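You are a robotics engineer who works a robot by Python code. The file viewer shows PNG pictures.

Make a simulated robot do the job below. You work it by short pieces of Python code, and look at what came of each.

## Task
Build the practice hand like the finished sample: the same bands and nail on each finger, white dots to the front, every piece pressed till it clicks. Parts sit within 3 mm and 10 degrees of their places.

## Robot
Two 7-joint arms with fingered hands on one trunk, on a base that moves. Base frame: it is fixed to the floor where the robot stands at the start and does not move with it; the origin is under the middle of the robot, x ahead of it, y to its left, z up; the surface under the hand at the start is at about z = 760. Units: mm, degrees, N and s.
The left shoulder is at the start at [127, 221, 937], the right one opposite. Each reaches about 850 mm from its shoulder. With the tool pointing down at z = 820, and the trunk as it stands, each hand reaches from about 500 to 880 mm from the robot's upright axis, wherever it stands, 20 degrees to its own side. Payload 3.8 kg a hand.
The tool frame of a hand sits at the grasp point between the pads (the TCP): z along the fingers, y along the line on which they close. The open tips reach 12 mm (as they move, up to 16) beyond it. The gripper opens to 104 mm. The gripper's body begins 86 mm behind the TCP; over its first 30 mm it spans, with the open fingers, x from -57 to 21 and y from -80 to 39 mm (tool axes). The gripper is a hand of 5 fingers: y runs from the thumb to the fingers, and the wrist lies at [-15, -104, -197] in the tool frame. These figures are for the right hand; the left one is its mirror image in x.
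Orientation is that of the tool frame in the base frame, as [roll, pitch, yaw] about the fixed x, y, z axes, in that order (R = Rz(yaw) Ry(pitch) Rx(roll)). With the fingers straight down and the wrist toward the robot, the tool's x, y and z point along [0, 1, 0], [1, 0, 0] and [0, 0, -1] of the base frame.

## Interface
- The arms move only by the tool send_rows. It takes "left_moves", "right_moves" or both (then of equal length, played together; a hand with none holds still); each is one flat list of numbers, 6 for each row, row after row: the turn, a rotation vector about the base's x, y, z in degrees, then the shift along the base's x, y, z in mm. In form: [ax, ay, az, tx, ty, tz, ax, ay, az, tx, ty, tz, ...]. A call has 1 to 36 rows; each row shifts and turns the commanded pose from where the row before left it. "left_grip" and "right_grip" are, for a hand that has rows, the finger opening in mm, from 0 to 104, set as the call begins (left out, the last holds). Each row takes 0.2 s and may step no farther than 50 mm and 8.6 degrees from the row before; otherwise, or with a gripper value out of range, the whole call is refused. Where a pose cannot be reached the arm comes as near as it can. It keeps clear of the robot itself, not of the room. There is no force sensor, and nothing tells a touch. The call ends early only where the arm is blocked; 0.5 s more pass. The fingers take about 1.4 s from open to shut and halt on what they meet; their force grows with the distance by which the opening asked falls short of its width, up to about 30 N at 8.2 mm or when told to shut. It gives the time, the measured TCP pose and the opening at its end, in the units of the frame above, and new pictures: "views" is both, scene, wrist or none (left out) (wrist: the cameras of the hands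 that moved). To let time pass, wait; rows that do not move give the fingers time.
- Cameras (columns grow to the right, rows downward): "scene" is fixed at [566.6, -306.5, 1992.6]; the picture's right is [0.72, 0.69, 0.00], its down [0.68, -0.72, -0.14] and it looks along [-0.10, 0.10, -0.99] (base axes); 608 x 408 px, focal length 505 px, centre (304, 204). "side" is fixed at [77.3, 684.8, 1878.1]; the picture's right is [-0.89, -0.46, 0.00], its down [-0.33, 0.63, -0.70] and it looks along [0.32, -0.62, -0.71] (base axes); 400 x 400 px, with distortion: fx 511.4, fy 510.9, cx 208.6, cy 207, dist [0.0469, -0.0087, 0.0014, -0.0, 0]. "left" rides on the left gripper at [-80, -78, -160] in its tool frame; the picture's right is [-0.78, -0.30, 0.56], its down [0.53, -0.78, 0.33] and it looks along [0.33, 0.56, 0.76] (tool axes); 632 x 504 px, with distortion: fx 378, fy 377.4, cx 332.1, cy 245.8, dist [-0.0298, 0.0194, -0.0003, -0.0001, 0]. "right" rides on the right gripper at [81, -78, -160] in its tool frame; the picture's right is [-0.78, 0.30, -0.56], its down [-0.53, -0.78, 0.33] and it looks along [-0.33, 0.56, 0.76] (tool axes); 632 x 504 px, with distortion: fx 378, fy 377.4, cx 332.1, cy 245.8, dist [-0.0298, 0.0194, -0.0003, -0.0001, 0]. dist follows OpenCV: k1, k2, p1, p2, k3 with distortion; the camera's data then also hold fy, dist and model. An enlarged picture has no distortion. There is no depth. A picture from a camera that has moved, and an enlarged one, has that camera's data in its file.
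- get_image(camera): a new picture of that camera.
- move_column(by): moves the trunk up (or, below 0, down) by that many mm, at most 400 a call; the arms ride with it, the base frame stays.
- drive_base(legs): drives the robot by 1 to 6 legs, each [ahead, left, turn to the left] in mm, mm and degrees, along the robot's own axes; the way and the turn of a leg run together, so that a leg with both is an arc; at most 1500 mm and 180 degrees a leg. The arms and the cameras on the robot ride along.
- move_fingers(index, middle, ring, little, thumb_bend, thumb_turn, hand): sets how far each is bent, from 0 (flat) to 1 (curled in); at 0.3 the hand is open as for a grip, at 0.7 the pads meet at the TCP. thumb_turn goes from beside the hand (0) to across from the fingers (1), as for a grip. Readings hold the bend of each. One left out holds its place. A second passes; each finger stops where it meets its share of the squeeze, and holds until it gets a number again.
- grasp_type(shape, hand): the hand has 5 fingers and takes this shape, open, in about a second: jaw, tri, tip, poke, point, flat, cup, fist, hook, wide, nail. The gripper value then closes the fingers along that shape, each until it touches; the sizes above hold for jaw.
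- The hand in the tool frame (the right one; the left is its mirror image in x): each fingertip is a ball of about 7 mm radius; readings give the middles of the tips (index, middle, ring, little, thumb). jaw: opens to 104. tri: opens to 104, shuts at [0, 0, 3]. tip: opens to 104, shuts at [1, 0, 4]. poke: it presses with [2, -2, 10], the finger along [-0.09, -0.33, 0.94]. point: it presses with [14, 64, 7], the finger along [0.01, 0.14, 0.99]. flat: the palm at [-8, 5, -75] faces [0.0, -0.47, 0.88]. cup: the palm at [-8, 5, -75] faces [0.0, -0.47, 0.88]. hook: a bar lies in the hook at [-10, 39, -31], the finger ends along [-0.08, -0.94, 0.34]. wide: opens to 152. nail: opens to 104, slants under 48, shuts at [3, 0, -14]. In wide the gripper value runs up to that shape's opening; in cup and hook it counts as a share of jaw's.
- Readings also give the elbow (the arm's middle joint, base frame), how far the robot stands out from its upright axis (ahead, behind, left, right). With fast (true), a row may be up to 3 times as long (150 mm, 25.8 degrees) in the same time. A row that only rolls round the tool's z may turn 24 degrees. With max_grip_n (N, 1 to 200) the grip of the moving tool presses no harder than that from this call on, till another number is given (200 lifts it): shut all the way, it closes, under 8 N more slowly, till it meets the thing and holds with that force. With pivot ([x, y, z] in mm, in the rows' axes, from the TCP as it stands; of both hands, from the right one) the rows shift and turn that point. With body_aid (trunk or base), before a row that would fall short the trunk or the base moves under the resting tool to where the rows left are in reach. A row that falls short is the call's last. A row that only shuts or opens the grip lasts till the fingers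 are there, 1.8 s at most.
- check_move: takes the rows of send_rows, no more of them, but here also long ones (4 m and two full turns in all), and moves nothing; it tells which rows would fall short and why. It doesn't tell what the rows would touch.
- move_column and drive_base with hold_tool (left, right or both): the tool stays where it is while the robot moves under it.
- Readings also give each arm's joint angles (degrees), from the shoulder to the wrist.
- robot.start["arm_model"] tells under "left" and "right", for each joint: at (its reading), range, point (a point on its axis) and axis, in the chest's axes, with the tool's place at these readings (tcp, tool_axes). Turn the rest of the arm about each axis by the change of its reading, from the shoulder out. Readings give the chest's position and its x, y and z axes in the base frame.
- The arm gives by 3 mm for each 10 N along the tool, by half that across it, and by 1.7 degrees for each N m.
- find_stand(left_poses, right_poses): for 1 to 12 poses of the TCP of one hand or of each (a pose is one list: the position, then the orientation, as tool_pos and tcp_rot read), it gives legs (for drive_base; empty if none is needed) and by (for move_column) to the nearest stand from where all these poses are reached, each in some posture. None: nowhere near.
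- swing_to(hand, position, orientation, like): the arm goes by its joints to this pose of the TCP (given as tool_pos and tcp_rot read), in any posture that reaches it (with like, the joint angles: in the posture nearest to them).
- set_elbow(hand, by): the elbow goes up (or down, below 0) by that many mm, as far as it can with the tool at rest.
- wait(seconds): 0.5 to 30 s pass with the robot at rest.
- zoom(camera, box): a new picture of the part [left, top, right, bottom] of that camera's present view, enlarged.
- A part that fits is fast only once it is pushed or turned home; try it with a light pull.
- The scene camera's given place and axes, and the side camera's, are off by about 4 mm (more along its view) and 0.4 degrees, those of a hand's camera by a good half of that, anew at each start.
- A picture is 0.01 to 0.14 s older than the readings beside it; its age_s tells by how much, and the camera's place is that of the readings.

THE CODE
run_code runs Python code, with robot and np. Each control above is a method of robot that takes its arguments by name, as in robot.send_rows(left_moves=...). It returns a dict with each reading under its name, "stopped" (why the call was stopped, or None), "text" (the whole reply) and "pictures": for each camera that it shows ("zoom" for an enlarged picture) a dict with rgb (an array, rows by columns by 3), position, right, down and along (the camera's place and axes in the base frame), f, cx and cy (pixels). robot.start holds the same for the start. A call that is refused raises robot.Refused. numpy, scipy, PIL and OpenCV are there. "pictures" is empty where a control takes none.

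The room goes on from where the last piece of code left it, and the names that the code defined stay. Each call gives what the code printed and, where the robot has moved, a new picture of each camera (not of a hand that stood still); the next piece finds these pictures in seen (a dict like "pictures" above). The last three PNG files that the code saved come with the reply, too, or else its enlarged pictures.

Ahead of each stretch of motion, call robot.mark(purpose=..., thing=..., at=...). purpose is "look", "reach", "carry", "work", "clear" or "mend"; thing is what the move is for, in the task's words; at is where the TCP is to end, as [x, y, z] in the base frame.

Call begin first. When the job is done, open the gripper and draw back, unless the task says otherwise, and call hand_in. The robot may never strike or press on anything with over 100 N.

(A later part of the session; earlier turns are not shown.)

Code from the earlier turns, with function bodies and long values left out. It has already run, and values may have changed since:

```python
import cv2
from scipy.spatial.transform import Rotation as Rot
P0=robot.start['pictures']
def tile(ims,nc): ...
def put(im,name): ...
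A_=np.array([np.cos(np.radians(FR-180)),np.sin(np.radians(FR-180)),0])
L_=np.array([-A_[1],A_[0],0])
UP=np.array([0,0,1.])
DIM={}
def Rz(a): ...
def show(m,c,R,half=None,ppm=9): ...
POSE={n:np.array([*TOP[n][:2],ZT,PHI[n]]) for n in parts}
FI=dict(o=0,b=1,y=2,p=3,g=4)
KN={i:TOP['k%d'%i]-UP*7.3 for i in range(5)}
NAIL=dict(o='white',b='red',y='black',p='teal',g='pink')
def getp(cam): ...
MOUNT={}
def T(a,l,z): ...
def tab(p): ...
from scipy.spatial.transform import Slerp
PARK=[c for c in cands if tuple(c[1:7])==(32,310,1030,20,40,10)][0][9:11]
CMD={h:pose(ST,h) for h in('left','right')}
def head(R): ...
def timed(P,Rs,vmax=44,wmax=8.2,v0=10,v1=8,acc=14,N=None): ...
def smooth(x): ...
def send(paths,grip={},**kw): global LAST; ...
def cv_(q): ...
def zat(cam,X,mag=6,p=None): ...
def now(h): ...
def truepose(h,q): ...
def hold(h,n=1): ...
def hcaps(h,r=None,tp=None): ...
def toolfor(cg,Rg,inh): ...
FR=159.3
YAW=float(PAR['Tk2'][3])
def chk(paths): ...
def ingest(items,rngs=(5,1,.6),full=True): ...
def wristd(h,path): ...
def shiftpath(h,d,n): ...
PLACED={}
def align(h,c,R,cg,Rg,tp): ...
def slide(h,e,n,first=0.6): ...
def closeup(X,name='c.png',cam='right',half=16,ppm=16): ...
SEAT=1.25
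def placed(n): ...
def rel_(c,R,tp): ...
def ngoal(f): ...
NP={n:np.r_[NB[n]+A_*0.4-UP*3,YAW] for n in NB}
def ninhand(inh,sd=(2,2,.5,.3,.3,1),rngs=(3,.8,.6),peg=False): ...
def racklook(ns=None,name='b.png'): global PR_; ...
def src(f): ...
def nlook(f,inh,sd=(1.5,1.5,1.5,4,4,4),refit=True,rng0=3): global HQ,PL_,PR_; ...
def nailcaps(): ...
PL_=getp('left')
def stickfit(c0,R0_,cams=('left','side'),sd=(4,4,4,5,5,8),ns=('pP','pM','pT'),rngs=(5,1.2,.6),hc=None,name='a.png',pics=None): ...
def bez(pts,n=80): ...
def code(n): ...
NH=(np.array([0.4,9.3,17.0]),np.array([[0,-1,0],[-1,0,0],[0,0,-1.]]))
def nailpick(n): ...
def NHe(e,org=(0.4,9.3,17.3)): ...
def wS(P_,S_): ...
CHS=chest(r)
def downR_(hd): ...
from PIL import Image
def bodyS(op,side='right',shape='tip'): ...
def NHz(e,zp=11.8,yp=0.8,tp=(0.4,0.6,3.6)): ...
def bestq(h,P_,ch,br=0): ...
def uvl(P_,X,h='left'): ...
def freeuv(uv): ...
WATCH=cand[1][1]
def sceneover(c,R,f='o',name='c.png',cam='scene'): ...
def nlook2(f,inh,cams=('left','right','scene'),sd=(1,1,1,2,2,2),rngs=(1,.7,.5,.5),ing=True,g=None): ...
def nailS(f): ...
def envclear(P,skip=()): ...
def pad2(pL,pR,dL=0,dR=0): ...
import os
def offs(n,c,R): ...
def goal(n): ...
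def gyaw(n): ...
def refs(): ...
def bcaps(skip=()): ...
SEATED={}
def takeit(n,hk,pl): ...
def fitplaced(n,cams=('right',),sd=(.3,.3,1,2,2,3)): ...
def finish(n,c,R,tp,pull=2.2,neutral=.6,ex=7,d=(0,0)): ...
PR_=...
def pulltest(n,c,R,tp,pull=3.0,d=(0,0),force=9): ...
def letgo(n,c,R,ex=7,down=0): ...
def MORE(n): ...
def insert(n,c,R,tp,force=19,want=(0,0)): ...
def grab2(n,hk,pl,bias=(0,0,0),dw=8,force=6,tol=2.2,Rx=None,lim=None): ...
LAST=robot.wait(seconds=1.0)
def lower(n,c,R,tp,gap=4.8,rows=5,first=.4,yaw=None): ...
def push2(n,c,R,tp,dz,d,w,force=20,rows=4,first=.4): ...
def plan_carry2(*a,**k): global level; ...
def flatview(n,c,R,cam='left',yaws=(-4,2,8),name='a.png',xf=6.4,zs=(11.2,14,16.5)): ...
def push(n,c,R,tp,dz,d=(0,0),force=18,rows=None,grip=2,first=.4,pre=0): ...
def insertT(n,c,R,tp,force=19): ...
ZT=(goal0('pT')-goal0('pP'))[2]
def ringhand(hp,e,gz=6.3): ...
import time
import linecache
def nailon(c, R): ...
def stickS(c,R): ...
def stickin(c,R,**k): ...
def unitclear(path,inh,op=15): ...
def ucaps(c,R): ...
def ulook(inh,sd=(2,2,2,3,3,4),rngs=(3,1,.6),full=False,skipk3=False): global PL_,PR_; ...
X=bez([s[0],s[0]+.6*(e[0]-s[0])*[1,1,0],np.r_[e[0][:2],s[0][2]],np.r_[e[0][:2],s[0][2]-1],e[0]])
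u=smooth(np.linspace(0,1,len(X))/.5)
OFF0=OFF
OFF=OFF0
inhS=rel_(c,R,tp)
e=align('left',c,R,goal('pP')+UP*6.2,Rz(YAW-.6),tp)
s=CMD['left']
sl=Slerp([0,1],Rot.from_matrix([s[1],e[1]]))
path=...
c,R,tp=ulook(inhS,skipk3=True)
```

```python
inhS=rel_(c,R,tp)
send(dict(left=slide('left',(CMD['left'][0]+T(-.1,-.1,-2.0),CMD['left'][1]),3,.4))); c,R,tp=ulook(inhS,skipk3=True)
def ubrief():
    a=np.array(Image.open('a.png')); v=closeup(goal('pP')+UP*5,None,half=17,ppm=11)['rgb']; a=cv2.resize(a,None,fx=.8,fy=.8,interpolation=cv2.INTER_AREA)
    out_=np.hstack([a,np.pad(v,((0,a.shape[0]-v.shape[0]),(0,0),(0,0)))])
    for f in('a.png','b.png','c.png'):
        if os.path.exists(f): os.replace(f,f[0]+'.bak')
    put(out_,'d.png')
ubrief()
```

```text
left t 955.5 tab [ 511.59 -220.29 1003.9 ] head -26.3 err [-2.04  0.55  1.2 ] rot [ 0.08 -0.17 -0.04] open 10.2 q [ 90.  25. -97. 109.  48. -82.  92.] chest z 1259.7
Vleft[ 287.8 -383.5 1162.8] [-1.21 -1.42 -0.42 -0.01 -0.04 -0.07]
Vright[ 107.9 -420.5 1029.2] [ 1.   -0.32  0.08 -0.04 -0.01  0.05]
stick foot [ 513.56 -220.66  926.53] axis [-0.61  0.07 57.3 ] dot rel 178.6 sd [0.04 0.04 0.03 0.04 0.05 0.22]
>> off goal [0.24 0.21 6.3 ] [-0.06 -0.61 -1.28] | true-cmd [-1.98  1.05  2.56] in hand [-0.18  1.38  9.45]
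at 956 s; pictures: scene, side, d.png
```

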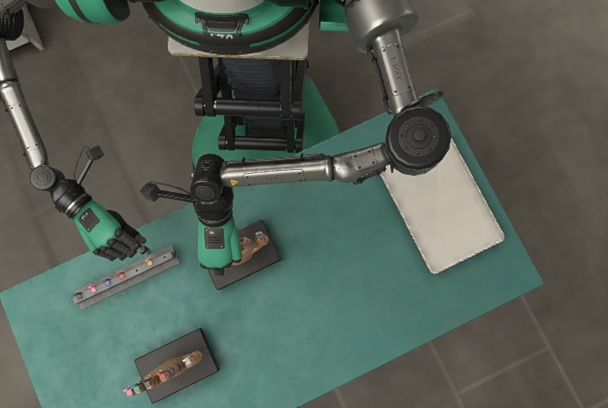

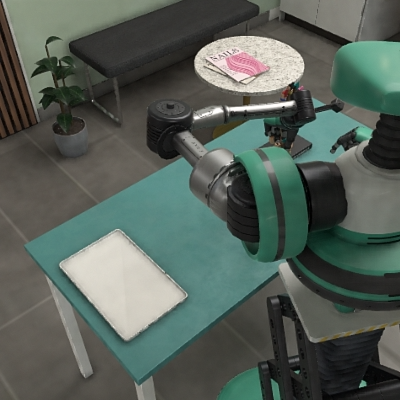

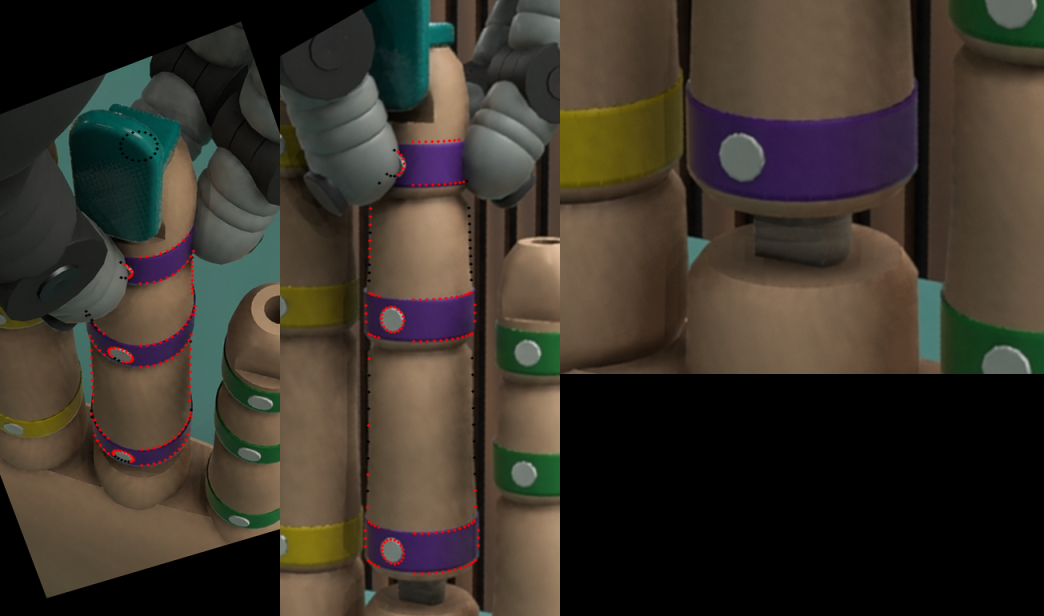

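```python
inhS=rel_(c,R,tp); s=CMD['left']
send(dict(left=hold('left',2)+slide('left',(s[0]+T(.5,-.3,-7.0),s[1]),4,.4)),dict(left=2),max_grip_n=19); c,R,tp=ulook(inhS,skipk3=True); ubrief(); print(LAST['left_fingertips'])
```

```text
left t 957.0 tab [ 513.09 -221.43 1000.9 ] head -26.2 err [-1.04 -0.3   5.2 ] rot [-0.1  -0.52  0.06] open 9.6 q [ 90.  25. -97. 109.  47. -82.  92.] chest z 1259.9
Vleft[ 290.1 -384.4 1161.1] [ 1.32 -0.08 -0.76  0.04 -0.03 -0.02]
Vright[ 107.4 -421.1 1029. ] [ 0.35 -0.94 -0.06  0.05  0.    0.05]
stick foot [ 513.37 -220.78  924.78] axis [ 0.43 -0.76 57.29] dot rel 177.3 sd [0.04 0.04 0.03 0.04 0.05 0.24]
>> off goal [0.06 0.1  4.56] [ 0.75  0.45 -2.56] | true-cmd [-1.63  0.38  6.62] in hand [-0.2   1.59  8.27]
[[-8.7, 11.2, 2.9], [8.5, 12.4, 3.5], [25.3, -3.7, -65.0], [37.1, -5.9, -70.5], [0.8, -11.1, 2.5]]
at 957 s; pictures: scene, left, side, d.png
```

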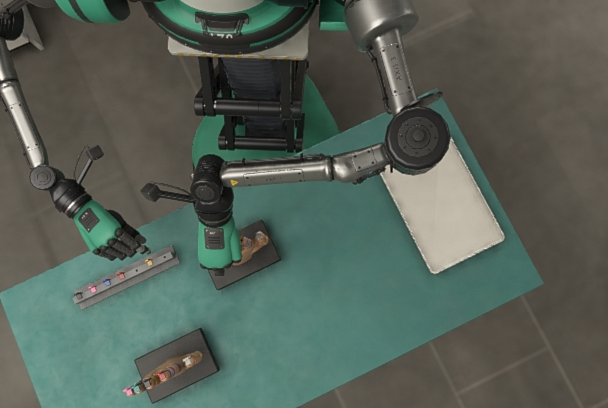

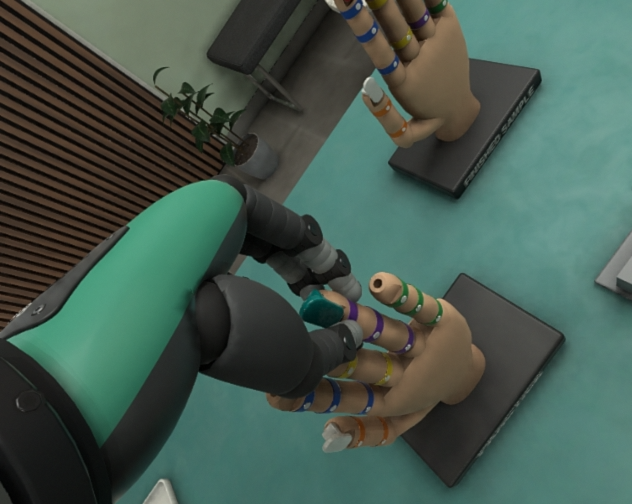

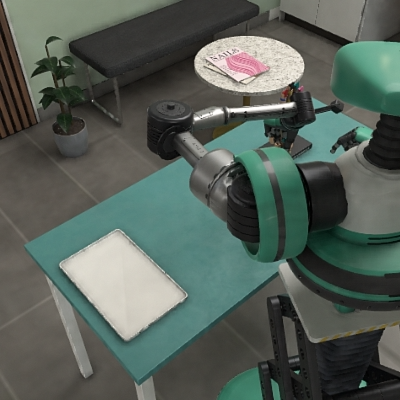

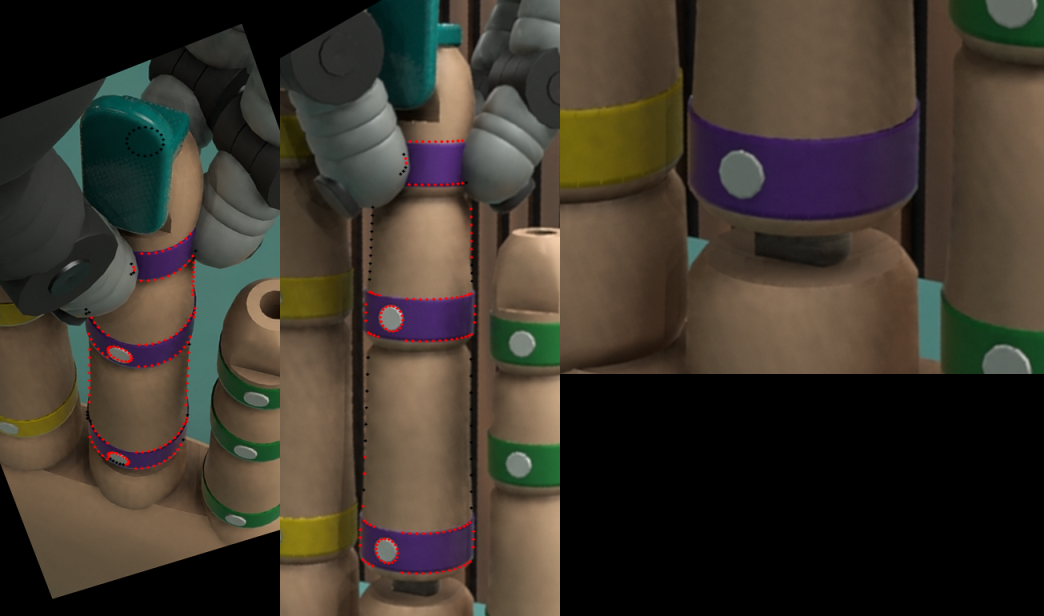

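```python
inhS=rel_(c,R,tp); s=CMD['left']
send(dict(left=slide('left',(s[0]+T(-.6,.8,-8.4),Rz(.6)@s[1]),4,.4)),dict(left=2),max_grip_n=20); c,R,tp=ulook((inhS[0]-[0,0,.5],inhS[1]),skipk3=True); ubrief(); print(LAST['left_fingertips'])
```

```text
left t 958.2 tab [ 512.38 -220.1   995.8 ] head -25.9 err [-1.15  0.24  8.5 ] rot [-0.27 -0.66 -0.24] open 9.7 q [ 90.  25. -98. 109.  46. -82.  93.] chest z 1260.0
Vright[ 107.3 -420.7 1029.2] [ 0.26 -1.03 -0.14  0.03  0.01  0.05]
Vleft[ 288.5 -384.7 1155.7] [ 0.42  0.84  0.42  0.06  0.03 -0.13]
stick foot [ 513.41 -220.75  919.95] axis [-0.13 -0.39 57.3 ] dot rel 177.4 sd [0.04 0.04 0.03 0.05 0.05 0.24]
>> off goal [ 0.09  0.13 -0.27] [ 0.39 -0.13 -2.45] | true-cmd [-1.57  0.29  8.93] in hand [-0.45  1.58  7.02]
[[-8.7, 11.2, 2.9], [9.0, 10.8, 3.4], [25.3, -3.7, -65.0], [37.1, -5.9, -70.5], [0.8, -11.1, 2.5]]
at 958 s; pictures: scene, left, side, d.png
```

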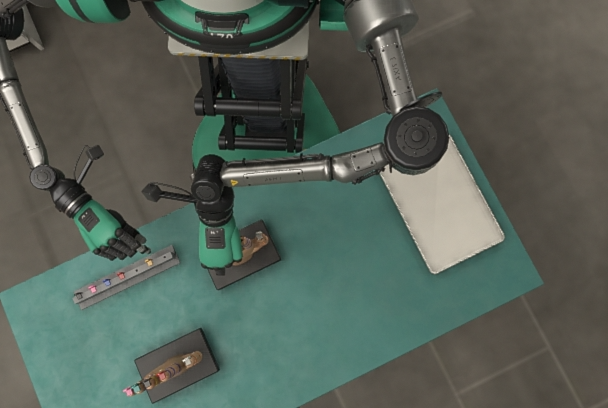

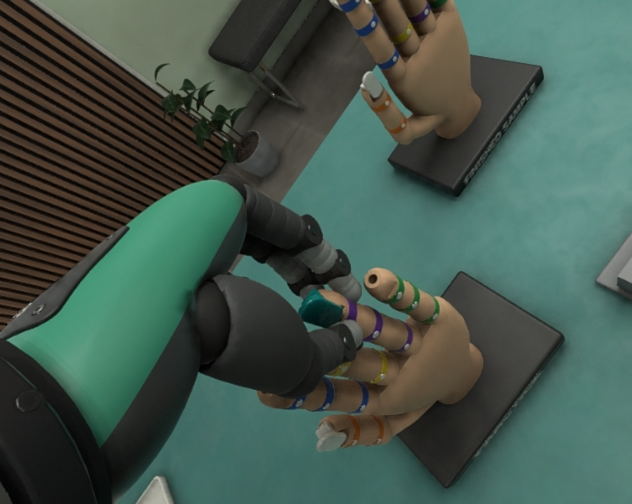

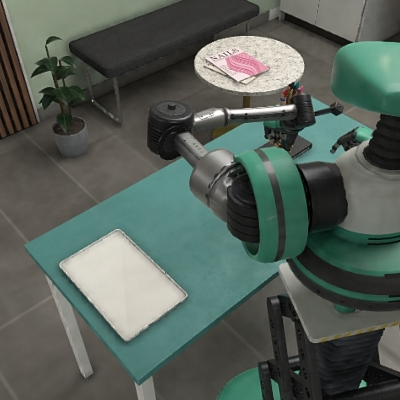

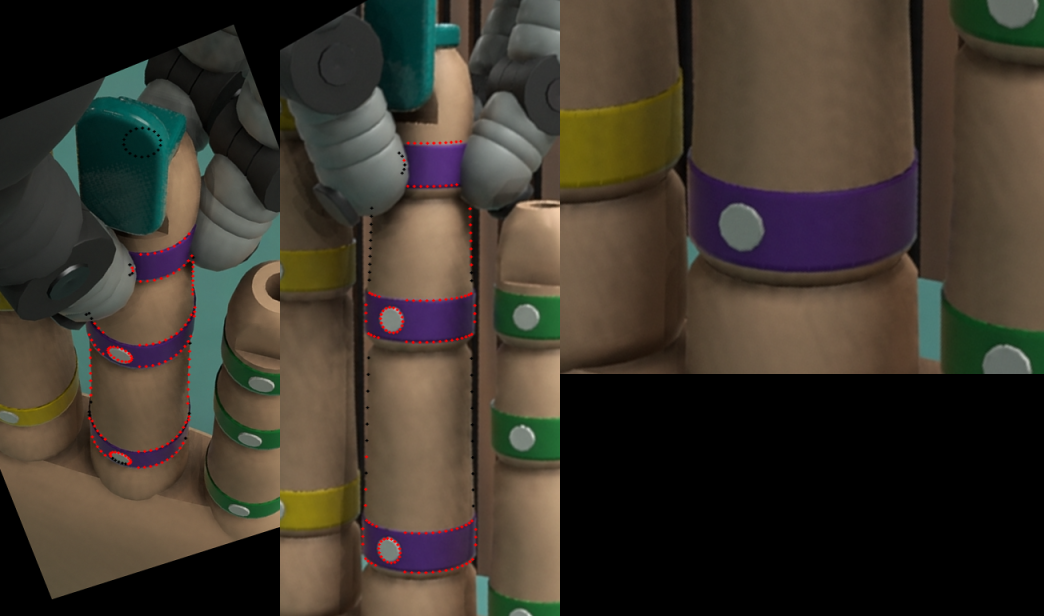

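```python
inhS=rel_(c,R,tp)
send(dict(left=shiftpath('left',T(.1,.3,10.6),4)),dict(left=2),max_grip_n=15); c,R,tp=ulook((inhS[0]+[0,0,1.2],inhS[1]),skipk3=True); ubrief(); print(LAST['left_fingertips'])
```

```text
left t 959.4 tab [ 511.82 -218.92  997.4 ] head -25.8 err [-1.81  1.12 -0.5 ] rot [ 0.08  0.06 -0.15] open 9.7 q [ 90.  25. -98. 109.  47. -82.  93.] chest z 1260.6
Vleft[ 289.4 -383.8 1156.5] [-0.3  -0.7  -0.37  0.04 -0.01 -0.1 ]
Vright[ 108.6 -422.5 1028.7] [-0.01 -1.29 -0.9   0.05  0.05  0.04]
stick foot [ 513.49 -220.75  919.91] axis [-0.23  0.83 57.29] dot rel 177.8 sd [0.04 0.04 0.03 0.04 0.05 0.24]
>> off goal [ 0.17  0.13 -0.31] [-0.83 -0.24 -2.01] | true-cmd [-1.89  1.26 -0.02] in hand [-0.2   1.74  8.69]
[[-8.0, 11.7, 3.5], [8.4, 11.3, 4.3], [25.3, -3.7, -65.0], [37.1, -5.9, -70.5], [-0.2, -11.2, 1.6]]
at 959 s; pictures: scene, side, d.png
```

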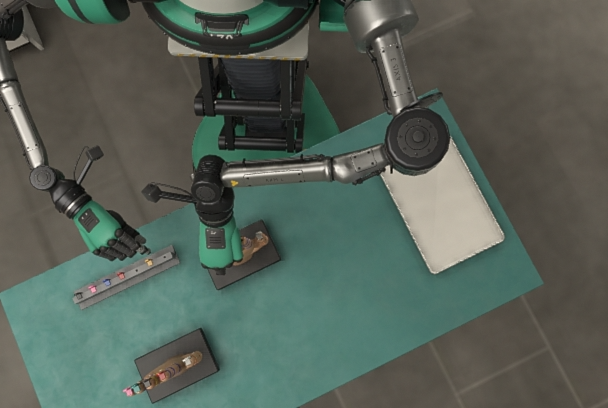

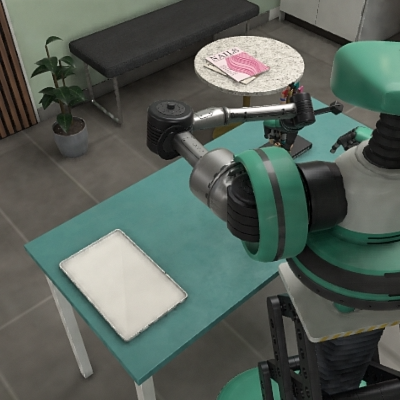

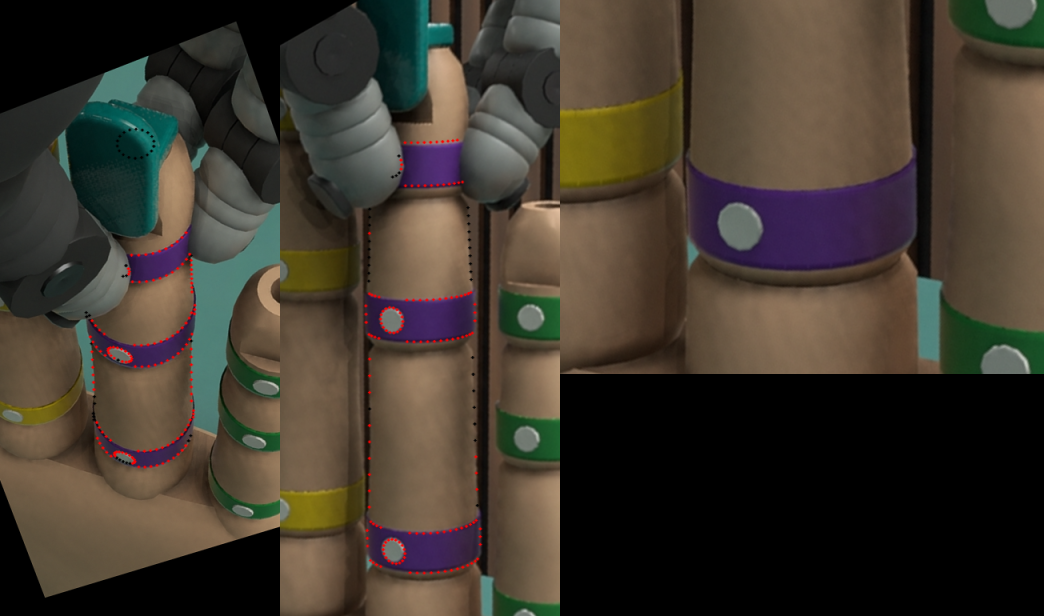

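```python
inhS=rel_(c,R,tp)
send(dict(left=shiftpath('left',T(.3,-1.2,-1.3),2))); c,R,tp=ulook((inhS[0]-[0,0,.3],inhS[1]),skipk3=True); ubrief()
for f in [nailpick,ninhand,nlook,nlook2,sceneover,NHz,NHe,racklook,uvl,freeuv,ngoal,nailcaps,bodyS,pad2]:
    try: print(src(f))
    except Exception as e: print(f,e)
print(WATCH,PARK,{k:tab(v[:3]) for k,v in NP.items()})
```

```text
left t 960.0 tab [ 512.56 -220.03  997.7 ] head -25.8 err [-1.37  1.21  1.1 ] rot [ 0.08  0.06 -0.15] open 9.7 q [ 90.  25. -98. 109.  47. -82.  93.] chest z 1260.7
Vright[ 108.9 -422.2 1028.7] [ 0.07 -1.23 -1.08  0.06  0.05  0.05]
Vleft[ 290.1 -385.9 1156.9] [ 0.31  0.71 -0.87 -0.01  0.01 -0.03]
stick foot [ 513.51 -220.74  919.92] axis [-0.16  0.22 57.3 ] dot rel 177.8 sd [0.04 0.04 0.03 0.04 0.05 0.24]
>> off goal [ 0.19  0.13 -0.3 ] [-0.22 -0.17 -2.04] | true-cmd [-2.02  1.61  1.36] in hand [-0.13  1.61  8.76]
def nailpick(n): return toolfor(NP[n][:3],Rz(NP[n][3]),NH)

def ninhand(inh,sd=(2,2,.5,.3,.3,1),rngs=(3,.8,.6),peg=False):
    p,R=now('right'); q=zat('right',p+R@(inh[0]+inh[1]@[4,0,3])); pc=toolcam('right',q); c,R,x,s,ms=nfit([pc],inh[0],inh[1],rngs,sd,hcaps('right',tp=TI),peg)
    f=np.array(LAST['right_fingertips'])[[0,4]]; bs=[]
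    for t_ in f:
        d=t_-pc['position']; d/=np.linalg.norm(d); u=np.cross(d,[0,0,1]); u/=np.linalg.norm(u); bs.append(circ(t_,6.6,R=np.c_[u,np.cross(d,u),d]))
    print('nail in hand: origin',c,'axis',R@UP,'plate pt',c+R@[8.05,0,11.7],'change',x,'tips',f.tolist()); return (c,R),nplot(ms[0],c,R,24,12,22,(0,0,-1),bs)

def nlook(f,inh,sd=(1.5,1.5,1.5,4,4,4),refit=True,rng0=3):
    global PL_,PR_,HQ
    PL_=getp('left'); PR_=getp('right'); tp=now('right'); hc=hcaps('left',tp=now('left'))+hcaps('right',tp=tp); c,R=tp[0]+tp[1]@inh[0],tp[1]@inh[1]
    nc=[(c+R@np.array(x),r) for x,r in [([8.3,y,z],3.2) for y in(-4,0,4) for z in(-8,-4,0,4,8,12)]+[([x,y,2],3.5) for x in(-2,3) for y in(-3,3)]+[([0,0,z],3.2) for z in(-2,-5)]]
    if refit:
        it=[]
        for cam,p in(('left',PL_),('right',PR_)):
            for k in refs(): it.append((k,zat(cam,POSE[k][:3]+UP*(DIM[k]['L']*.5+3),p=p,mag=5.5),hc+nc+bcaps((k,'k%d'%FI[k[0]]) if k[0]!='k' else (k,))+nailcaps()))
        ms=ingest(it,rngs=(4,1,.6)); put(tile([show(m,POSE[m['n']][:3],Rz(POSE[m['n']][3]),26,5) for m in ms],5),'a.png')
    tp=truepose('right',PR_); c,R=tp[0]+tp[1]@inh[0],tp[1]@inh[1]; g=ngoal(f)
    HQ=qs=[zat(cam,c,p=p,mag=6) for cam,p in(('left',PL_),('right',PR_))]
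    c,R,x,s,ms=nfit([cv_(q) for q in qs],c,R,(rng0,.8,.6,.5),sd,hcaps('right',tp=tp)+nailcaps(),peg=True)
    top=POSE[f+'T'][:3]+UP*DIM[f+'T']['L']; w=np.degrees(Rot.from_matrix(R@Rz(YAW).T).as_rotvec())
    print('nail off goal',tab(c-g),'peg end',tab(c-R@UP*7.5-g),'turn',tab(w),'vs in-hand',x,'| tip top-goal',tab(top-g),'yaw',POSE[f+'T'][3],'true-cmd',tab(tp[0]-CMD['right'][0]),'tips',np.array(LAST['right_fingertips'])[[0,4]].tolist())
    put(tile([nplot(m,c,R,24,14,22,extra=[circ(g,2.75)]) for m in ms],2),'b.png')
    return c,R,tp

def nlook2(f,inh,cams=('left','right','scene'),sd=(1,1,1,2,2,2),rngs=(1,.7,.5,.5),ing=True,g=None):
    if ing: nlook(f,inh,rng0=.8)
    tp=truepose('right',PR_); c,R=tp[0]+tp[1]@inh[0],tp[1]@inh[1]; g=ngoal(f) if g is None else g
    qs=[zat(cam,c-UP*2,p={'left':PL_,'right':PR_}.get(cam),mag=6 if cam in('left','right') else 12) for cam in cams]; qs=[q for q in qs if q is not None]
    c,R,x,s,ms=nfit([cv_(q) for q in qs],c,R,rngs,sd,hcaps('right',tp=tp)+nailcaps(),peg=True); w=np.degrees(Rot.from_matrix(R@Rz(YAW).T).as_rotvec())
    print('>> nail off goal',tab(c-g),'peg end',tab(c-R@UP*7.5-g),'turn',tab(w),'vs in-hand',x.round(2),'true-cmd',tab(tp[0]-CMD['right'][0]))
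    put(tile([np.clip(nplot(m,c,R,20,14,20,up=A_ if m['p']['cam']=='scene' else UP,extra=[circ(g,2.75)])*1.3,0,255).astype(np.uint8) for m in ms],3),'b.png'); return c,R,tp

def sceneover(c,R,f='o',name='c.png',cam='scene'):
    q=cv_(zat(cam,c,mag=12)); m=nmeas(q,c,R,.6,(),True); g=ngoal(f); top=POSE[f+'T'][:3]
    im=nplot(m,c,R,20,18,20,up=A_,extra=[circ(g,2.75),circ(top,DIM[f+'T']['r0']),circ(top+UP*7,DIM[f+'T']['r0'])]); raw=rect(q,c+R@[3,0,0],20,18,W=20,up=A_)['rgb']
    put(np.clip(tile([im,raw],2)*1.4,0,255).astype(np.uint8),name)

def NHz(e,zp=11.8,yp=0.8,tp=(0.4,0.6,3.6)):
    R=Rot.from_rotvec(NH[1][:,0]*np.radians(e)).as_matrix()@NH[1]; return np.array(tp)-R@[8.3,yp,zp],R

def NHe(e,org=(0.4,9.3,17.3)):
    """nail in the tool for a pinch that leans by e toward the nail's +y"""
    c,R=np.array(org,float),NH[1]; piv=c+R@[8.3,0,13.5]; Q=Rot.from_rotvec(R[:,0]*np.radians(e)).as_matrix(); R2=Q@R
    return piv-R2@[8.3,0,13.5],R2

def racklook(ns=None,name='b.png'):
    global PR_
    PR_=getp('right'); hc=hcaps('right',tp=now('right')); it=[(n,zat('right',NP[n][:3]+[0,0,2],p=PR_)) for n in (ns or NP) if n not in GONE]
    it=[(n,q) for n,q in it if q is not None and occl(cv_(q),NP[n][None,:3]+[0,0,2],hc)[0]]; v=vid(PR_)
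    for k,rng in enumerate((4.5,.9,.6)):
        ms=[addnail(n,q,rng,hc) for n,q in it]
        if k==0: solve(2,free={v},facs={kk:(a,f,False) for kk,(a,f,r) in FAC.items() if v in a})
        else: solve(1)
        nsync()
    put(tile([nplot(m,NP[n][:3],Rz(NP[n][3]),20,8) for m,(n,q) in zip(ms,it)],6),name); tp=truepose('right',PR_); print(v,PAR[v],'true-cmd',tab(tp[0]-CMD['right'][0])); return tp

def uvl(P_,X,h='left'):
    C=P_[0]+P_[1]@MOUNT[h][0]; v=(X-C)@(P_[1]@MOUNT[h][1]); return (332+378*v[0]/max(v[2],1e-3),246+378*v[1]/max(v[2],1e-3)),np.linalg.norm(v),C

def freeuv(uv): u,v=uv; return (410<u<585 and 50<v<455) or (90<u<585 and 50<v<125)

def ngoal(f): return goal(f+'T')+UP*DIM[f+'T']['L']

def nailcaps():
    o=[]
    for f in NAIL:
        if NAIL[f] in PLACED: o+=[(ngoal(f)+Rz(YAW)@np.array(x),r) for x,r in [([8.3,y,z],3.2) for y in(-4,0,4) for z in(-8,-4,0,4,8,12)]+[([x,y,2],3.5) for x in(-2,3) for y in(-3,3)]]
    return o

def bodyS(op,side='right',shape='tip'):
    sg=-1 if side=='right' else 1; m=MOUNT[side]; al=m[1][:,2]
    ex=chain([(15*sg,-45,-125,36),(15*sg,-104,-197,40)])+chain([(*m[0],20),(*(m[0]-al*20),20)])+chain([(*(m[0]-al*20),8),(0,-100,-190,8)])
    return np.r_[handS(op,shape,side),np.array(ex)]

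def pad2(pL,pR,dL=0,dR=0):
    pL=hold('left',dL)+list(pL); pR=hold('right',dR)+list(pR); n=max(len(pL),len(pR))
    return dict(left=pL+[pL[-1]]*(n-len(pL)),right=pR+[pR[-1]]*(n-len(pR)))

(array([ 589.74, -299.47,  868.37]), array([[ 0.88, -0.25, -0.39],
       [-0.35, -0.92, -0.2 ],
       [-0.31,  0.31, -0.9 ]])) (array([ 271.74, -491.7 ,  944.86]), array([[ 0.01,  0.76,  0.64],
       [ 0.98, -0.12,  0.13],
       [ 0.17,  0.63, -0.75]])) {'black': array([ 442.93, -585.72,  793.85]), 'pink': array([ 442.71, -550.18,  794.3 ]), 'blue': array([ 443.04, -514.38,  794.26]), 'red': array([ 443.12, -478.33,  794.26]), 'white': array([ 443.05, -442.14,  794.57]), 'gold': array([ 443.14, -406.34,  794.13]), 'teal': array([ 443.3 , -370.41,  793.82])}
at 960 s; pictures: scene, side, d.png
```

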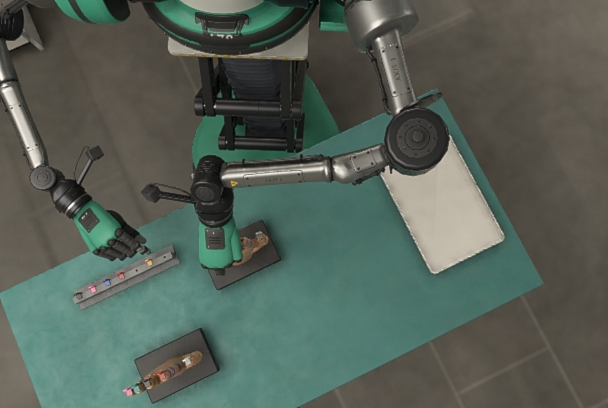

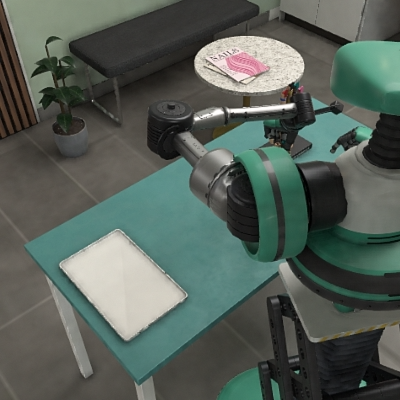

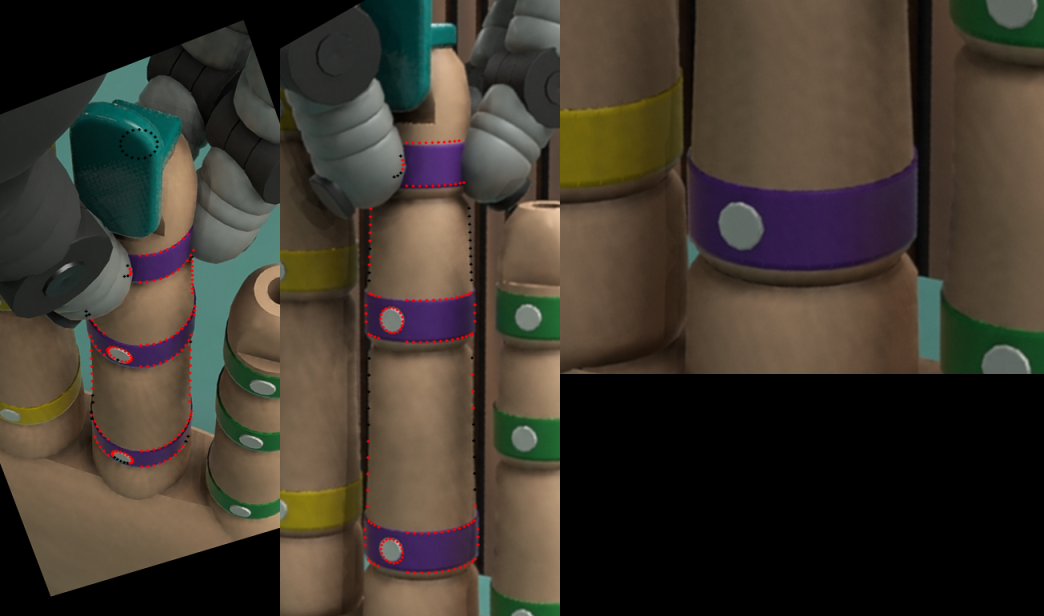

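```python
ks=sorted([int(k[4:]) for k in linecache.cache if k.startswith('code') and k[4:].isdigit()])
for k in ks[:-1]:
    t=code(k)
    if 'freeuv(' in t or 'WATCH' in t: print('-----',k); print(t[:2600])
C=WATCH[0]+WATCH[1]@MOUNT['left'][0]; print(tab(C),tab(C-ngoal('o')))
print(NH, [tab(KN[i]) for i in range(5)])
```

```text
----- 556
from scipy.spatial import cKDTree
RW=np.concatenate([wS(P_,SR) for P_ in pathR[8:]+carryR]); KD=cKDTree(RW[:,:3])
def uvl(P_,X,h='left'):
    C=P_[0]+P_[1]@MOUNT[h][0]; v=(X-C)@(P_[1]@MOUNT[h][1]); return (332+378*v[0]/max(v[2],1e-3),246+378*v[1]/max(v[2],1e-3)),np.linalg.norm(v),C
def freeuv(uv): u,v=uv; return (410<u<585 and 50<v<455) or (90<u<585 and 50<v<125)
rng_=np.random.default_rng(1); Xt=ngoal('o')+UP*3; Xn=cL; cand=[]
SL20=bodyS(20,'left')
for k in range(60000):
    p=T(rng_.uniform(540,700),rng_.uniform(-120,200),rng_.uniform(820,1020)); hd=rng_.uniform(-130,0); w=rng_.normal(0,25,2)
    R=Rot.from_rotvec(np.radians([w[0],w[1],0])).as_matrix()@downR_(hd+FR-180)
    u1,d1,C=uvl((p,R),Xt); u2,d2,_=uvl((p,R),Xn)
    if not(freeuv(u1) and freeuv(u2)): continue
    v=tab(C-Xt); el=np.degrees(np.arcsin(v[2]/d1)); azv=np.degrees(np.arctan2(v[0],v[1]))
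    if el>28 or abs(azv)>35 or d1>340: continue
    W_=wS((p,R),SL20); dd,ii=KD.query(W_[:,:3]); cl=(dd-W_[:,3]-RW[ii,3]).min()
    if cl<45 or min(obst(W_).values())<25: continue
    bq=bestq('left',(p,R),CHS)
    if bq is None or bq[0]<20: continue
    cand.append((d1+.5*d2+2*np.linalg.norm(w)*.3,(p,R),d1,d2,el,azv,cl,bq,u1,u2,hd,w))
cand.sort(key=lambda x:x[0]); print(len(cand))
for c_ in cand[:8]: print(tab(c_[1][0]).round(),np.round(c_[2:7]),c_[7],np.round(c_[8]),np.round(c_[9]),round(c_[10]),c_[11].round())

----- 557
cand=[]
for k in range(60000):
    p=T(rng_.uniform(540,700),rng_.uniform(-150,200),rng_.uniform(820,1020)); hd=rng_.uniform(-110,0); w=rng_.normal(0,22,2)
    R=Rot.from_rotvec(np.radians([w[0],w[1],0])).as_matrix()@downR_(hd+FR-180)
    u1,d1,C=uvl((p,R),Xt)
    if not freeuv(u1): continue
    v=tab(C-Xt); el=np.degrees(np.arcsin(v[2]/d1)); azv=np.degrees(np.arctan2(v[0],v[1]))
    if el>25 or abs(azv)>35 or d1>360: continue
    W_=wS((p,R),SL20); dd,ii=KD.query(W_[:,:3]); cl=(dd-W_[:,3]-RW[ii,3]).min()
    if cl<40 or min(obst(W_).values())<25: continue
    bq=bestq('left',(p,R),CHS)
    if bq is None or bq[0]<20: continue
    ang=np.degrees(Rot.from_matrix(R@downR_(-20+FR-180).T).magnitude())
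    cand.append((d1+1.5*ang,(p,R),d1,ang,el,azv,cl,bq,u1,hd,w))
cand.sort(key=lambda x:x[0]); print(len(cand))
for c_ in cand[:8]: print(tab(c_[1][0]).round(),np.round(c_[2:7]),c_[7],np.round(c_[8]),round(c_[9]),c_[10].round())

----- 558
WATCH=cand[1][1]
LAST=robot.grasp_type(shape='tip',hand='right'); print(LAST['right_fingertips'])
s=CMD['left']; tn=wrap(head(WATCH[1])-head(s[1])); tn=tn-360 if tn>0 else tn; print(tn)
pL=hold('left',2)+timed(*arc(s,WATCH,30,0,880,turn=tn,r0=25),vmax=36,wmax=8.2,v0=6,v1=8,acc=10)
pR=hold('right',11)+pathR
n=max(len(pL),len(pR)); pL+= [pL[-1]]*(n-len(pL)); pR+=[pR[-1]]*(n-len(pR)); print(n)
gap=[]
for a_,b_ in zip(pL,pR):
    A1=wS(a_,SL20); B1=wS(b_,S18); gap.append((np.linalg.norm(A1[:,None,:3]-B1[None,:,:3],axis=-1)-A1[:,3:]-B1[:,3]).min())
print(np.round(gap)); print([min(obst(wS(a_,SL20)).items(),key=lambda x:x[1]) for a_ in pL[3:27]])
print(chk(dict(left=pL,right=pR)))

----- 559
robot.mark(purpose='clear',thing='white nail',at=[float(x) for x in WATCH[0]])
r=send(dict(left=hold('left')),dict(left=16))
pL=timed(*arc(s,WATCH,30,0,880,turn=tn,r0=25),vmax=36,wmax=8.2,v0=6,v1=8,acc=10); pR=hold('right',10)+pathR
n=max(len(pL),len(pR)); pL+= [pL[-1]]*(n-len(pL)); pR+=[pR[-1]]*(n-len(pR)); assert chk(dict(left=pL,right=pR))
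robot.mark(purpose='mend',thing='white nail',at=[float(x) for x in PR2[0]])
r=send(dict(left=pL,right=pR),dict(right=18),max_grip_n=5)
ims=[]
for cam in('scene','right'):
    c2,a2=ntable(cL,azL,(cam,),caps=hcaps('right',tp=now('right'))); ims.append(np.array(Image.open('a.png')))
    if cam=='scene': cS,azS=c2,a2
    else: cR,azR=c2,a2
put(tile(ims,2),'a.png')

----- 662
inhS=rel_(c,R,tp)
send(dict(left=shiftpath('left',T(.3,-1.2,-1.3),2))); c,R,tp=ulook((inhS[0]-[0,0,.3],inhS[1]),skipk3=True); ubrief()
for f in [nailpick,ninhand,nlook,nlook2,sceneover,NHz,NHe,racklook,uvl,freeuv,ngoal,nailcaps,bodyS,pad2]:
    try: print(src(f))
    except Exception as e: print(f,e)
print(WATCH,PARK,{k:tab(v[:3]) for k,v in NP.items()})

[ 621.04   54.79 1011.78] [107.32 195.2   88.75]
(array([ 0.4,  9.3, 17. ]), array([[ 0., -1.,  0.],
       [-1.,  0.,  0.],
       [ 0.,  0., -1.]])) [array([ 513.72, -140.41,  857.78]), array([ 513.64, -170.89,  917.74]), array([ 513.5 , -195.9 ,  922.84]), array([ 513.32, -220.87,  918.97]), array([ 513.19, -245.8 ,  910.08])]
at 960 s; pictures: none, as the robot has not moved
```

```python
cP,RP=c.copy(),R.copy()
for n,dz in(('pP',0),('pM',DIM['pP']['L']+SEAT),('pT',ZT)):
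    placed(n); SEATED[n]=(cP+RP@UP*dz,RP)
PLACED['teal']=True
print(NAIL, refs())
S0=bodyS(2,'right'); S14=bodyS(14,'right'); S22=bodyS(22,'right')
INS={}
for f in 'byg':
    n=NAIL[f]; P1=nailpick(n); P2=toolfor(ngoal(f),Rz(YAW+2),NH); INS[f]=P2
    print(n,'pick',tab(P1[0]),round(head(P1[1])),bestq('right',P1,CHS),'| ins',tab(P2[0]),round(head(P2[1])),bestq('right',P2,CHS),'clear',envclear(wS(P2,S0),(f+'T',)),envclear(wS(P2,S14),(f+'T',)))
    PLACED[n]=True
for n in('red','black','pink'): PLACED.pop(n)
def px2(cam,u,v,z):
    p=cv_({**P0[cam],'cam':cam}); d=np.array(p['along'])+(u-p['cx'])/p['f']*np.array(p['right'])+(v-p['cy'])/p['f']*np.array(p['down']); return tab(np.array(p['position'])+d*(z-p['position'][2])/d[2])
print([px2('scene',*q,785).round() for q in((135,363),(202,328),(218,367),(150,403))],px2('scene',128,390,1005))
print(LAST['right_joint angles'],tab(CMD['right'][0]),head(CMD['right'][1]))
```

```text
{'o': 'white', 'b': 'red', 'y': 'black', 'p': 'teal', 'g': 'pink'} ['oT', 'bT', 'yT', 'pT', 'gT']
red pick [ 433.81 -478.54  811.26] -1 (80, [43.0, 58.0, -66.0, 86.0, 66.0, -33.0, -0.0], [27.0, -457.0, 1134.0]) | ins [ 504.06 -171.45 1024.04] 2 (50, [90.0, 34.0, -95.0, 117.0, 54.0, -65.0, 61.0], [186.0, -438.0, 1249.0]) clear (np.float64(8.514567658410925), 'yT') (np.float64(8.990201668261388), 'yT')
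black pick [ 433.62 -585.93  810.85] -1 (73, [44.0, 50.0, -55.0, 60.0, 89.0, -39.0, -36.0], [59.0, -448.0, 1120.0]) | ins [ 504.52 -196.6  1040.06] 2 (51, [93.0, 38.0, -95.0, 117.0, 58.0, -63.0, 57.0], [170.0, -449.0, 1263.0]) clear (np.float64(13.653889404244445), 'teal') (np.float64(16.40768975500777), 'teal')
pink pick [ 433.4  -550.34  811.3 ] -1 (77, [46.0, 55.0, -64.0, 70.0, 85.0, -34.0, -23.0], [43.0, -456.0, 1134.0]) | ins [ 503.98 -246.39 1004.22] 2 (54, [85.0, 45.0, -92.0, 115.0, 55.0, -59.0, 49.0], [138.0, -462.0, 1232.0]) clear (np.float64(7.908997842929553), 'pT') (np.float64(8.92214702294063), 'pT')
[array([ 635., -531.,  785.]), array([ 631., -359.,  785.]), array([ 727., -362.,  785.]), array([ 732., -535.,  785.])] [ 675.62 -481.36 1005.  ]
[-1.8, 59.3, -18.5, 107.4, 134.6, -25.1, -76.3] [ 428.   -363.91  944.86] 11.709879849437385
at 960 s; pictures: none, as the robot has not moved
```

```python
from scipy.spatial import cKDTree
RW=np.concatenate([wS((INS[f][0]+UP*z,INS[f][1]),S14) for f in 'byg' for z in(0,25,50)]); KD=cKDTree(RW[:,:3])
SL20=bodyS(27,'left','tri'); rng_=np.random.default_rng(3); cand=[]
TG=[ngoal(f)+UP*z for f in 'byg' for z in(-12,32)]+[ngoal('o')]; Xm=ngoal('y')-UP*10; Rn=CMD['left'][1]
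def dsample(W_): a=W_[:,:3]@A_; l=W_[:,:3]@L_; return (np.linalg.norm(np.c_[np.maximum(np.abs(a-682)-25,0),np.maximum(np.abs(l+447)-70,0),np.maximum(W_[:,2]-1045,0)],axis=1)-W_[:,3]).min()
t0=time.time()
for k in range(400000):
    if time.time()-t0>50: break
    hd=rng_.uniform(-135,-30); w=rng_.normal(0,20,2); R_=Rot.from_rotvec(np.radians([w[0],w[1],0])).as_matrix()@downR_(hd+FR-180)
    az=np.radians(rng_.uniform(42,70)); el=np.radians(rng_.uniform(5,26)); d1=rng_.uniform(150,290)
    C=Xm+d1*T(np.cos(el)*np.sin(az),np.cos(el)*np.cos(az),np.sin(el)); p=C-R_@MOUNT['left'][0]
    if not all(freeuv(uvl((p,R_),X)[0]) for X in TG[:6]): continue
    W_=wS((p,R_),SL20); dd,ii=KD.query(W_[:,:3]); cl=(dd-W_[:,3]-RW[ii,3]).min()
    if cl<40 or envclear(W_)[0]<30 or dsample(W_)<40 or (W_[:,2]-W_[:,3]).min()<815: continue
    bq=bestq('left',(p,R_),CHS)
    if bq is None or bq[0]<15: continue
    ang=np.degrees(Rot.from_matrix(R_@Rn.T).magnitude())
    cand.append((d1+1.5*ang+3*np.degrees(el),(p,R_),d1,ang,np.degrees(el),np.degrees(az),cl,bq,[np.round(uvl((p,R_),X)[0]).tolist() for X in TG[::2]],hd,w))
cand.sort(key=lambda x:x[0]); print(k,len(cand))
for c_ in cand[:10]: print(tab(c_[1][0]).round(),np.round(c_[2:7]),c_[7],c_[8],round(c_[9]),c_[10].round())
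```

```text
399999 120
[ 600. -205.  944.] [196.  89.  18.  47.  68.] (27, [68.0, 8.0, -65.0, 15.0, 134.0, -88.0, -73.0], [481.0, 82.0, 1151.0]) [[541.0, 206.0], [500.0, 156.0], [432.0, 193.0], [566.0, 369.0]] -106 [-0. 44.]
[ 597. -218.  950.] [178.  86.  26.  48.  55.] (36, [65.0, 16.0, -63.0, 35.0, 126.0, -79.0, -64.0], [491.0, 119.0, 1143.0]) [[559.0, 225.0], [512.0, 167.0], [439.0, 196.0], [588.0, 389.0]] -106 [ 1. 37.]
[ 583. -183.  948.] [206.  81.  21.  47.  72.] (34, [56.0, 21.0, -54.0, 41.0, 126.0, -80.0, -39.0], [482.0, 157.0, 1110.0]) [[511.0, 280.0], [502.0, 221.0], [431.0, 219.0], [462.0, 418.0]] -85 [ 4. 58.]
[ 593. -172.  937.] [205.  82.  22.  48.  85.] (31, [65.0, 18.0, -70.0, 32.0, 132.0, -84.0, -52.0], [494.0, 131.0, 1142.0]) [[512.0, 209.0], [492.0, 152.0], [421.0, 164.0], [489.0, 348.0]] -95 [11. 46.]
[ 581. -154.  936.] [202.  79.  26.  53.  84.] (30, [67.0, 21.0, -75.0, 37.0, 130.0, -85.0, -36.0], [499.0, 143.0, 1147.0]) [[497.0, 219.0], [493.0, 157.0], [420.0, 144.0], [442.0, 336.0]] -86 [20. 50.]
[ 592. -211.  982.] [209.  95.  16.  43.  44.] (27, [60.0, 13.0, -50.0, 27.0, 134.0, -88.0, -69.0], [480.0, 113.0, 1125.0]) [[524.0, 297.0], [488.0, 250.0], [430.0, 281.0], [559.0, 470.0]] -106 [-8. 56.]
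[ 618. -184.  951.] [217.  85.  20.  44.  86.] (33, [64.0, 19.0, -60.0, 33.0, 128.0, -82.0, -65.0], [494.0, 137.0, 1139.0]) [[540.0, 195.0], [506.0, 148.0], [445.0, 180.0], [559.0, 342.0]] -102 [-1. 41.]
[ 590. -141.  940.] [223.  77.  22.  43.  86.] (36, [59.0, 30.0, -64.0, 50.0, 128.0, -78.0, -35.0], [494.0, 195.0, 1126.0]) [[494.0, 210.0], [489.0, 156.0], [428.0, 156.0], [448.0, 332.0]] -83 [ 9. 52.]
[ 603. -141.  940.] [225.  75.  23.  43.  94.] (37, [60.0, 29.0, -64.0, 49.0, 125.0, -78.0, -39.0], [498.0, 191.0, 1132.0]) [[510.0, 193.0], [500.0, 138.0], [439.0, 144.0], [476.0, 319.0]] -86 [ 9. 46.]
[ 599. -183.  964.] [232.  90.  13.  44.  73.] (24, [61.0, 13.0, -52.0, 19.0, 135.0, -91.0, -58.0], [480.0, 112.0, 1126.0]) [[510.0, 288.0], [491.0, 240.0], [428.0, 257.0], [493.0, 435.0]] -94 [-4. 63.]
at 960 s; pictures: none, as the robot has not moved
```

```python
def fingS(skip):
    o=[]
    for f in 'obypg':
        if f==skip: continue
        for z in np.arange(KN[FI[f]][2],ngoal(f)[2]-6,5): o.append([*KN[FI[f]][:2],z,9.8])
        if f in 'op' or (f=='b') or (f=='y' and skip=='g'): o+=nailS(f).tolist()
    return np.array(o)
OCC={f:np.r_[fingS(f),wS((INS[f][0]+UP*9,INS[f][1]),S0)] for f in 'byg'}
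PTS={f:np.array([ngoal(f)+Rz(YAW)@np.array(x) for x in[(0,0,3),(0,0,7),(-4,-5,11),(3,-5,11),(8,-6.6,3),(8,-6.6,9),(0,0,-3),(0,0,-18)]]) for f in 'byg'}
def vis(C,f):
    X=PTS[f]; O=OCC[f]; d=C-X; d/=np.linalg.norm(d,axis=1)[:,None]; w=O[None,:,:3]-X[:,None]; t=np.maximum((w*d[:,None]).sum(-1),0); return (np.linalg.norm(w-t[...,None]*d[:,None],axis=-1)-O[:,3]).min(1)>0
for el in(8,18,28):
    print(el,[(az,[int(vis(Xm+230*T(np.cos(np.radians(el))*np.sin(np.radians(az)),np.cos(np.radians(el))*np.cos(np.radians(az)),np.sin(np.radians(el))),f).sum()) for f in 'byg']) for az in range(-60,76,15)])
cand=[]; t0=time.time(); qn=np.array(LAST['left_joint angles'])
for k in range(10**6):
    if time.time()-t0>80: break
    hd=rng_.uniform(-135,-10); w=rng_.normal(0,20,2); R_=Rot.from_rotvec(np.radians([w[0],w[1],0])).as_matrix()@downR_(hd+FR-180)
    az=np.radians(rng_.uniform(-60,60)); el=np.radians(rng_.uniform(5,30)); d1=rng_.uniform(150,320)
    C=Xm+d1*T(np.cos(el)*np.sin(az),np.cos(el)*np.cos(az),np.sin(el)); p=C-R_@MOUNT['left'][0]
    if not all(freeuv(uvl((p,R_),X)[0]) for X in TG[:6]): continue
    if wristd('left',[(p,R_)])[0]<285: continue
    vs=[int(vis(C,f).sum()) for f in 'byg']
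    if min(vs)<6: continue
    W_=wS((p,R_),SL20); dd,ii=KD.query(W_[:,:3]); cl=(dd-W_[:,3]-RW[ii,3]).min()
    if cl<40 or envclear(W_)[0]<28 or dsample(W_)<40 or (W_[:,2]-W_[:,3]).min()<815: continue
    bq=bestq('left',(p,R_),CHS)
    if bq is None or bq[0]<15: continue
    ang=np.degrees(Rot.from_matrix(R_@Rn.T).magnitude())
    cand.append((d1+2.5*ang+2*np.degrees(el)-15*sum(vs),(p,R_),d1,ang,np.degrees(el),np.degrees(az),cl,bq,[np.round(uvl((p,R_),X)[0]).tolist() for X in TG[:6:2]],hd,w,vs,wristd('left',[(p,R_)])[0]))
cand.sort(key=lambda x:x[0]); print(k,len(cand))
for c_ in cand[:12]: print(tab(c_[1][0]).round(),np.round(c_[2:7]),c_[7][:2],c_[8],round(c_[9]),c_[10].round(),c_[11],round(c_[12]))
```

```text
8 [(-60, [8, 8, 8]), (-45, [8, 8, 7]), (-30, [8, 8, 7]), (-15, [8, 7, 2]), (0, [8, 7, 0]), (15, [8, 8, 0]), (30, [8, 8, 5]), (45, [8, 8, 6]), (60, [8, 8, 6]), (75, [8, 8, 8])]
18 [(-60, [8, 8, 8]), (-45, [8, 8, 7]), (-30, [8, 8, 7]), (-15, [8, 7, 2]), (0, [8, 8, 0]), (15, [8, 8, 0]), (30, [8, 8, 5]), (45, [8, 8, 6]), (60, [8, 8, 6]), (75, [8, 8, 8])]
28 [(-60, [8, 8, 8]), (-45, [8, 8, 7]), (-30, [8, 8, 5]), (-15, [8, 7, 2]), (0, [8, 8, 0]), (15, [8, 8, 0]), (30, [8, 8, 5]), (45, [8, 8, 6]), (60, [8, 8, 6]), (75, [8, 8, 8])]
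999999 189
[ 524. -105.  966.] [195.  37.  18. -55.  50.] (55, [-7.0, 33.0, -37.0, 134.0, -37.0, -58.0, 75.0]) [[439.0, 210.0], [472.0, 156.0], [565.0, 176.0]] -20 [-34. -14.] [8, 8, 8] 298
[ 570. -109.  985.] [180.  46.   9. -45.  41.] (67, [4.0, 46.0, -40.0, 130.0, -36.0, -47.0, 68.0]) [[468.0, 199.0], [478.0, 134.0], [581.0, 132.0]] -40 [-36. -25.] [8, 8, 7] 317
[ 551. -104.  972.] [188.  36.  20. -44.  55.] (64, [-1.0, 43.0, -34.0, 133.0, -22.0, -50.0, 71.0]) [[472.0, 215.0], [498.0, 154.0], [581.0, 169.0]] -30 [-34. -11.] [8, 8, 7] 304
[ 564. -133.  971.] [176.  44.  15. -40.  41.] (75, [14.0, 52.0, -49.0, 125.0, -32.0, -40.0, 93.0]) [[449.0, 244.0], [474.0, 184.0], [551.0, 208.0]] -37 [-43.  -7.] [8, 8, 7] 338
[ 548. -104.  975.] [189.  36.  20. -46.  52.] (62, [-0.0, 42.0, -36.0, 134.0, -25.0, -53.0, 73.0]) [[467.0, 220.0], [494.0, 160.0], [580.0, 174.0]] -29 [-34. -13.] [8, 8, 7] 301
[ 584. -129.  977.] [177.  51.   8. -33.  48.] (75, [12.0, 53.0, -46.0, 122.0, -44.0, -31.0, 96.0]) [[482.0, 221.0], [496.0, 161.0], [576.0, 187.0]] -46 [-46. -11.] [8, 8, 7] 355
[ 572. -118.  991.] [180.  34.  29. -37.  41.] (65, [7.0, 43.0, -31.0, 131.0, 0.0, -49.0, 51.0]) [[491.0, 253.0], [506.0, 187.0], [576.0, 184.0]] -40 [-30.  -8.] [8, 8, 7] 315
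[ 570. -128.  965.] [177.  43.  19. -32.  58.] (74, [13.0, 54.0, -46.0, 124.0, -25.0, -36.0, 97.0]) [[481.0, 250.0], [512.0, 190.0], [574.0, 221.0]] -34 [-43.   0.] [8, 8, 7] 343
[ 575. -111.  988.] [186.  46.  12. -39.  41.] (73, [7.0, 51.0, -40.0, 130.0, -25.0, -40.0, 65.0]) [[474.0, 199.0], [477.0, 137.0], [563.0, 137.0]] -48 [-36. -20.] [8, 8, 7] 318
[ 564. -113.  983.] [188.  39.  20. -39.  47.] (71, [8.0, 51.0, -39.0, 131.0, -17.0, -44.0, 72.0]) [[476.0, 230.0], [492.0, 169.0], [567.0, 179.0]] -39 [-36. -10.] [8, 8, 7] 313
[ 584. -156.  970.] [153.  46.  22. -32.  46.] (73, [20.0, 50.0, -50.0, 119.0, -24.0, -33.0, 96.0]) [[471.0, 296.0], [504.0, 226.0], [571.0, 255.0]] -36 [-45.   1.] [8, 8, 6] 366
[546. -94. 974.] [200.  31.  25. -39.  58.] (63, [-2.0, 45.0, -29.0, 135.0, -6.0, -51.0, 63.0]) [[477.0, 206.0], [501.0, 148.0], [568.0, 159.0]] -32 [-30.  -5.] [8, 8, 7] 292
at 960 s; pictures: none, as the robot has not moved
```

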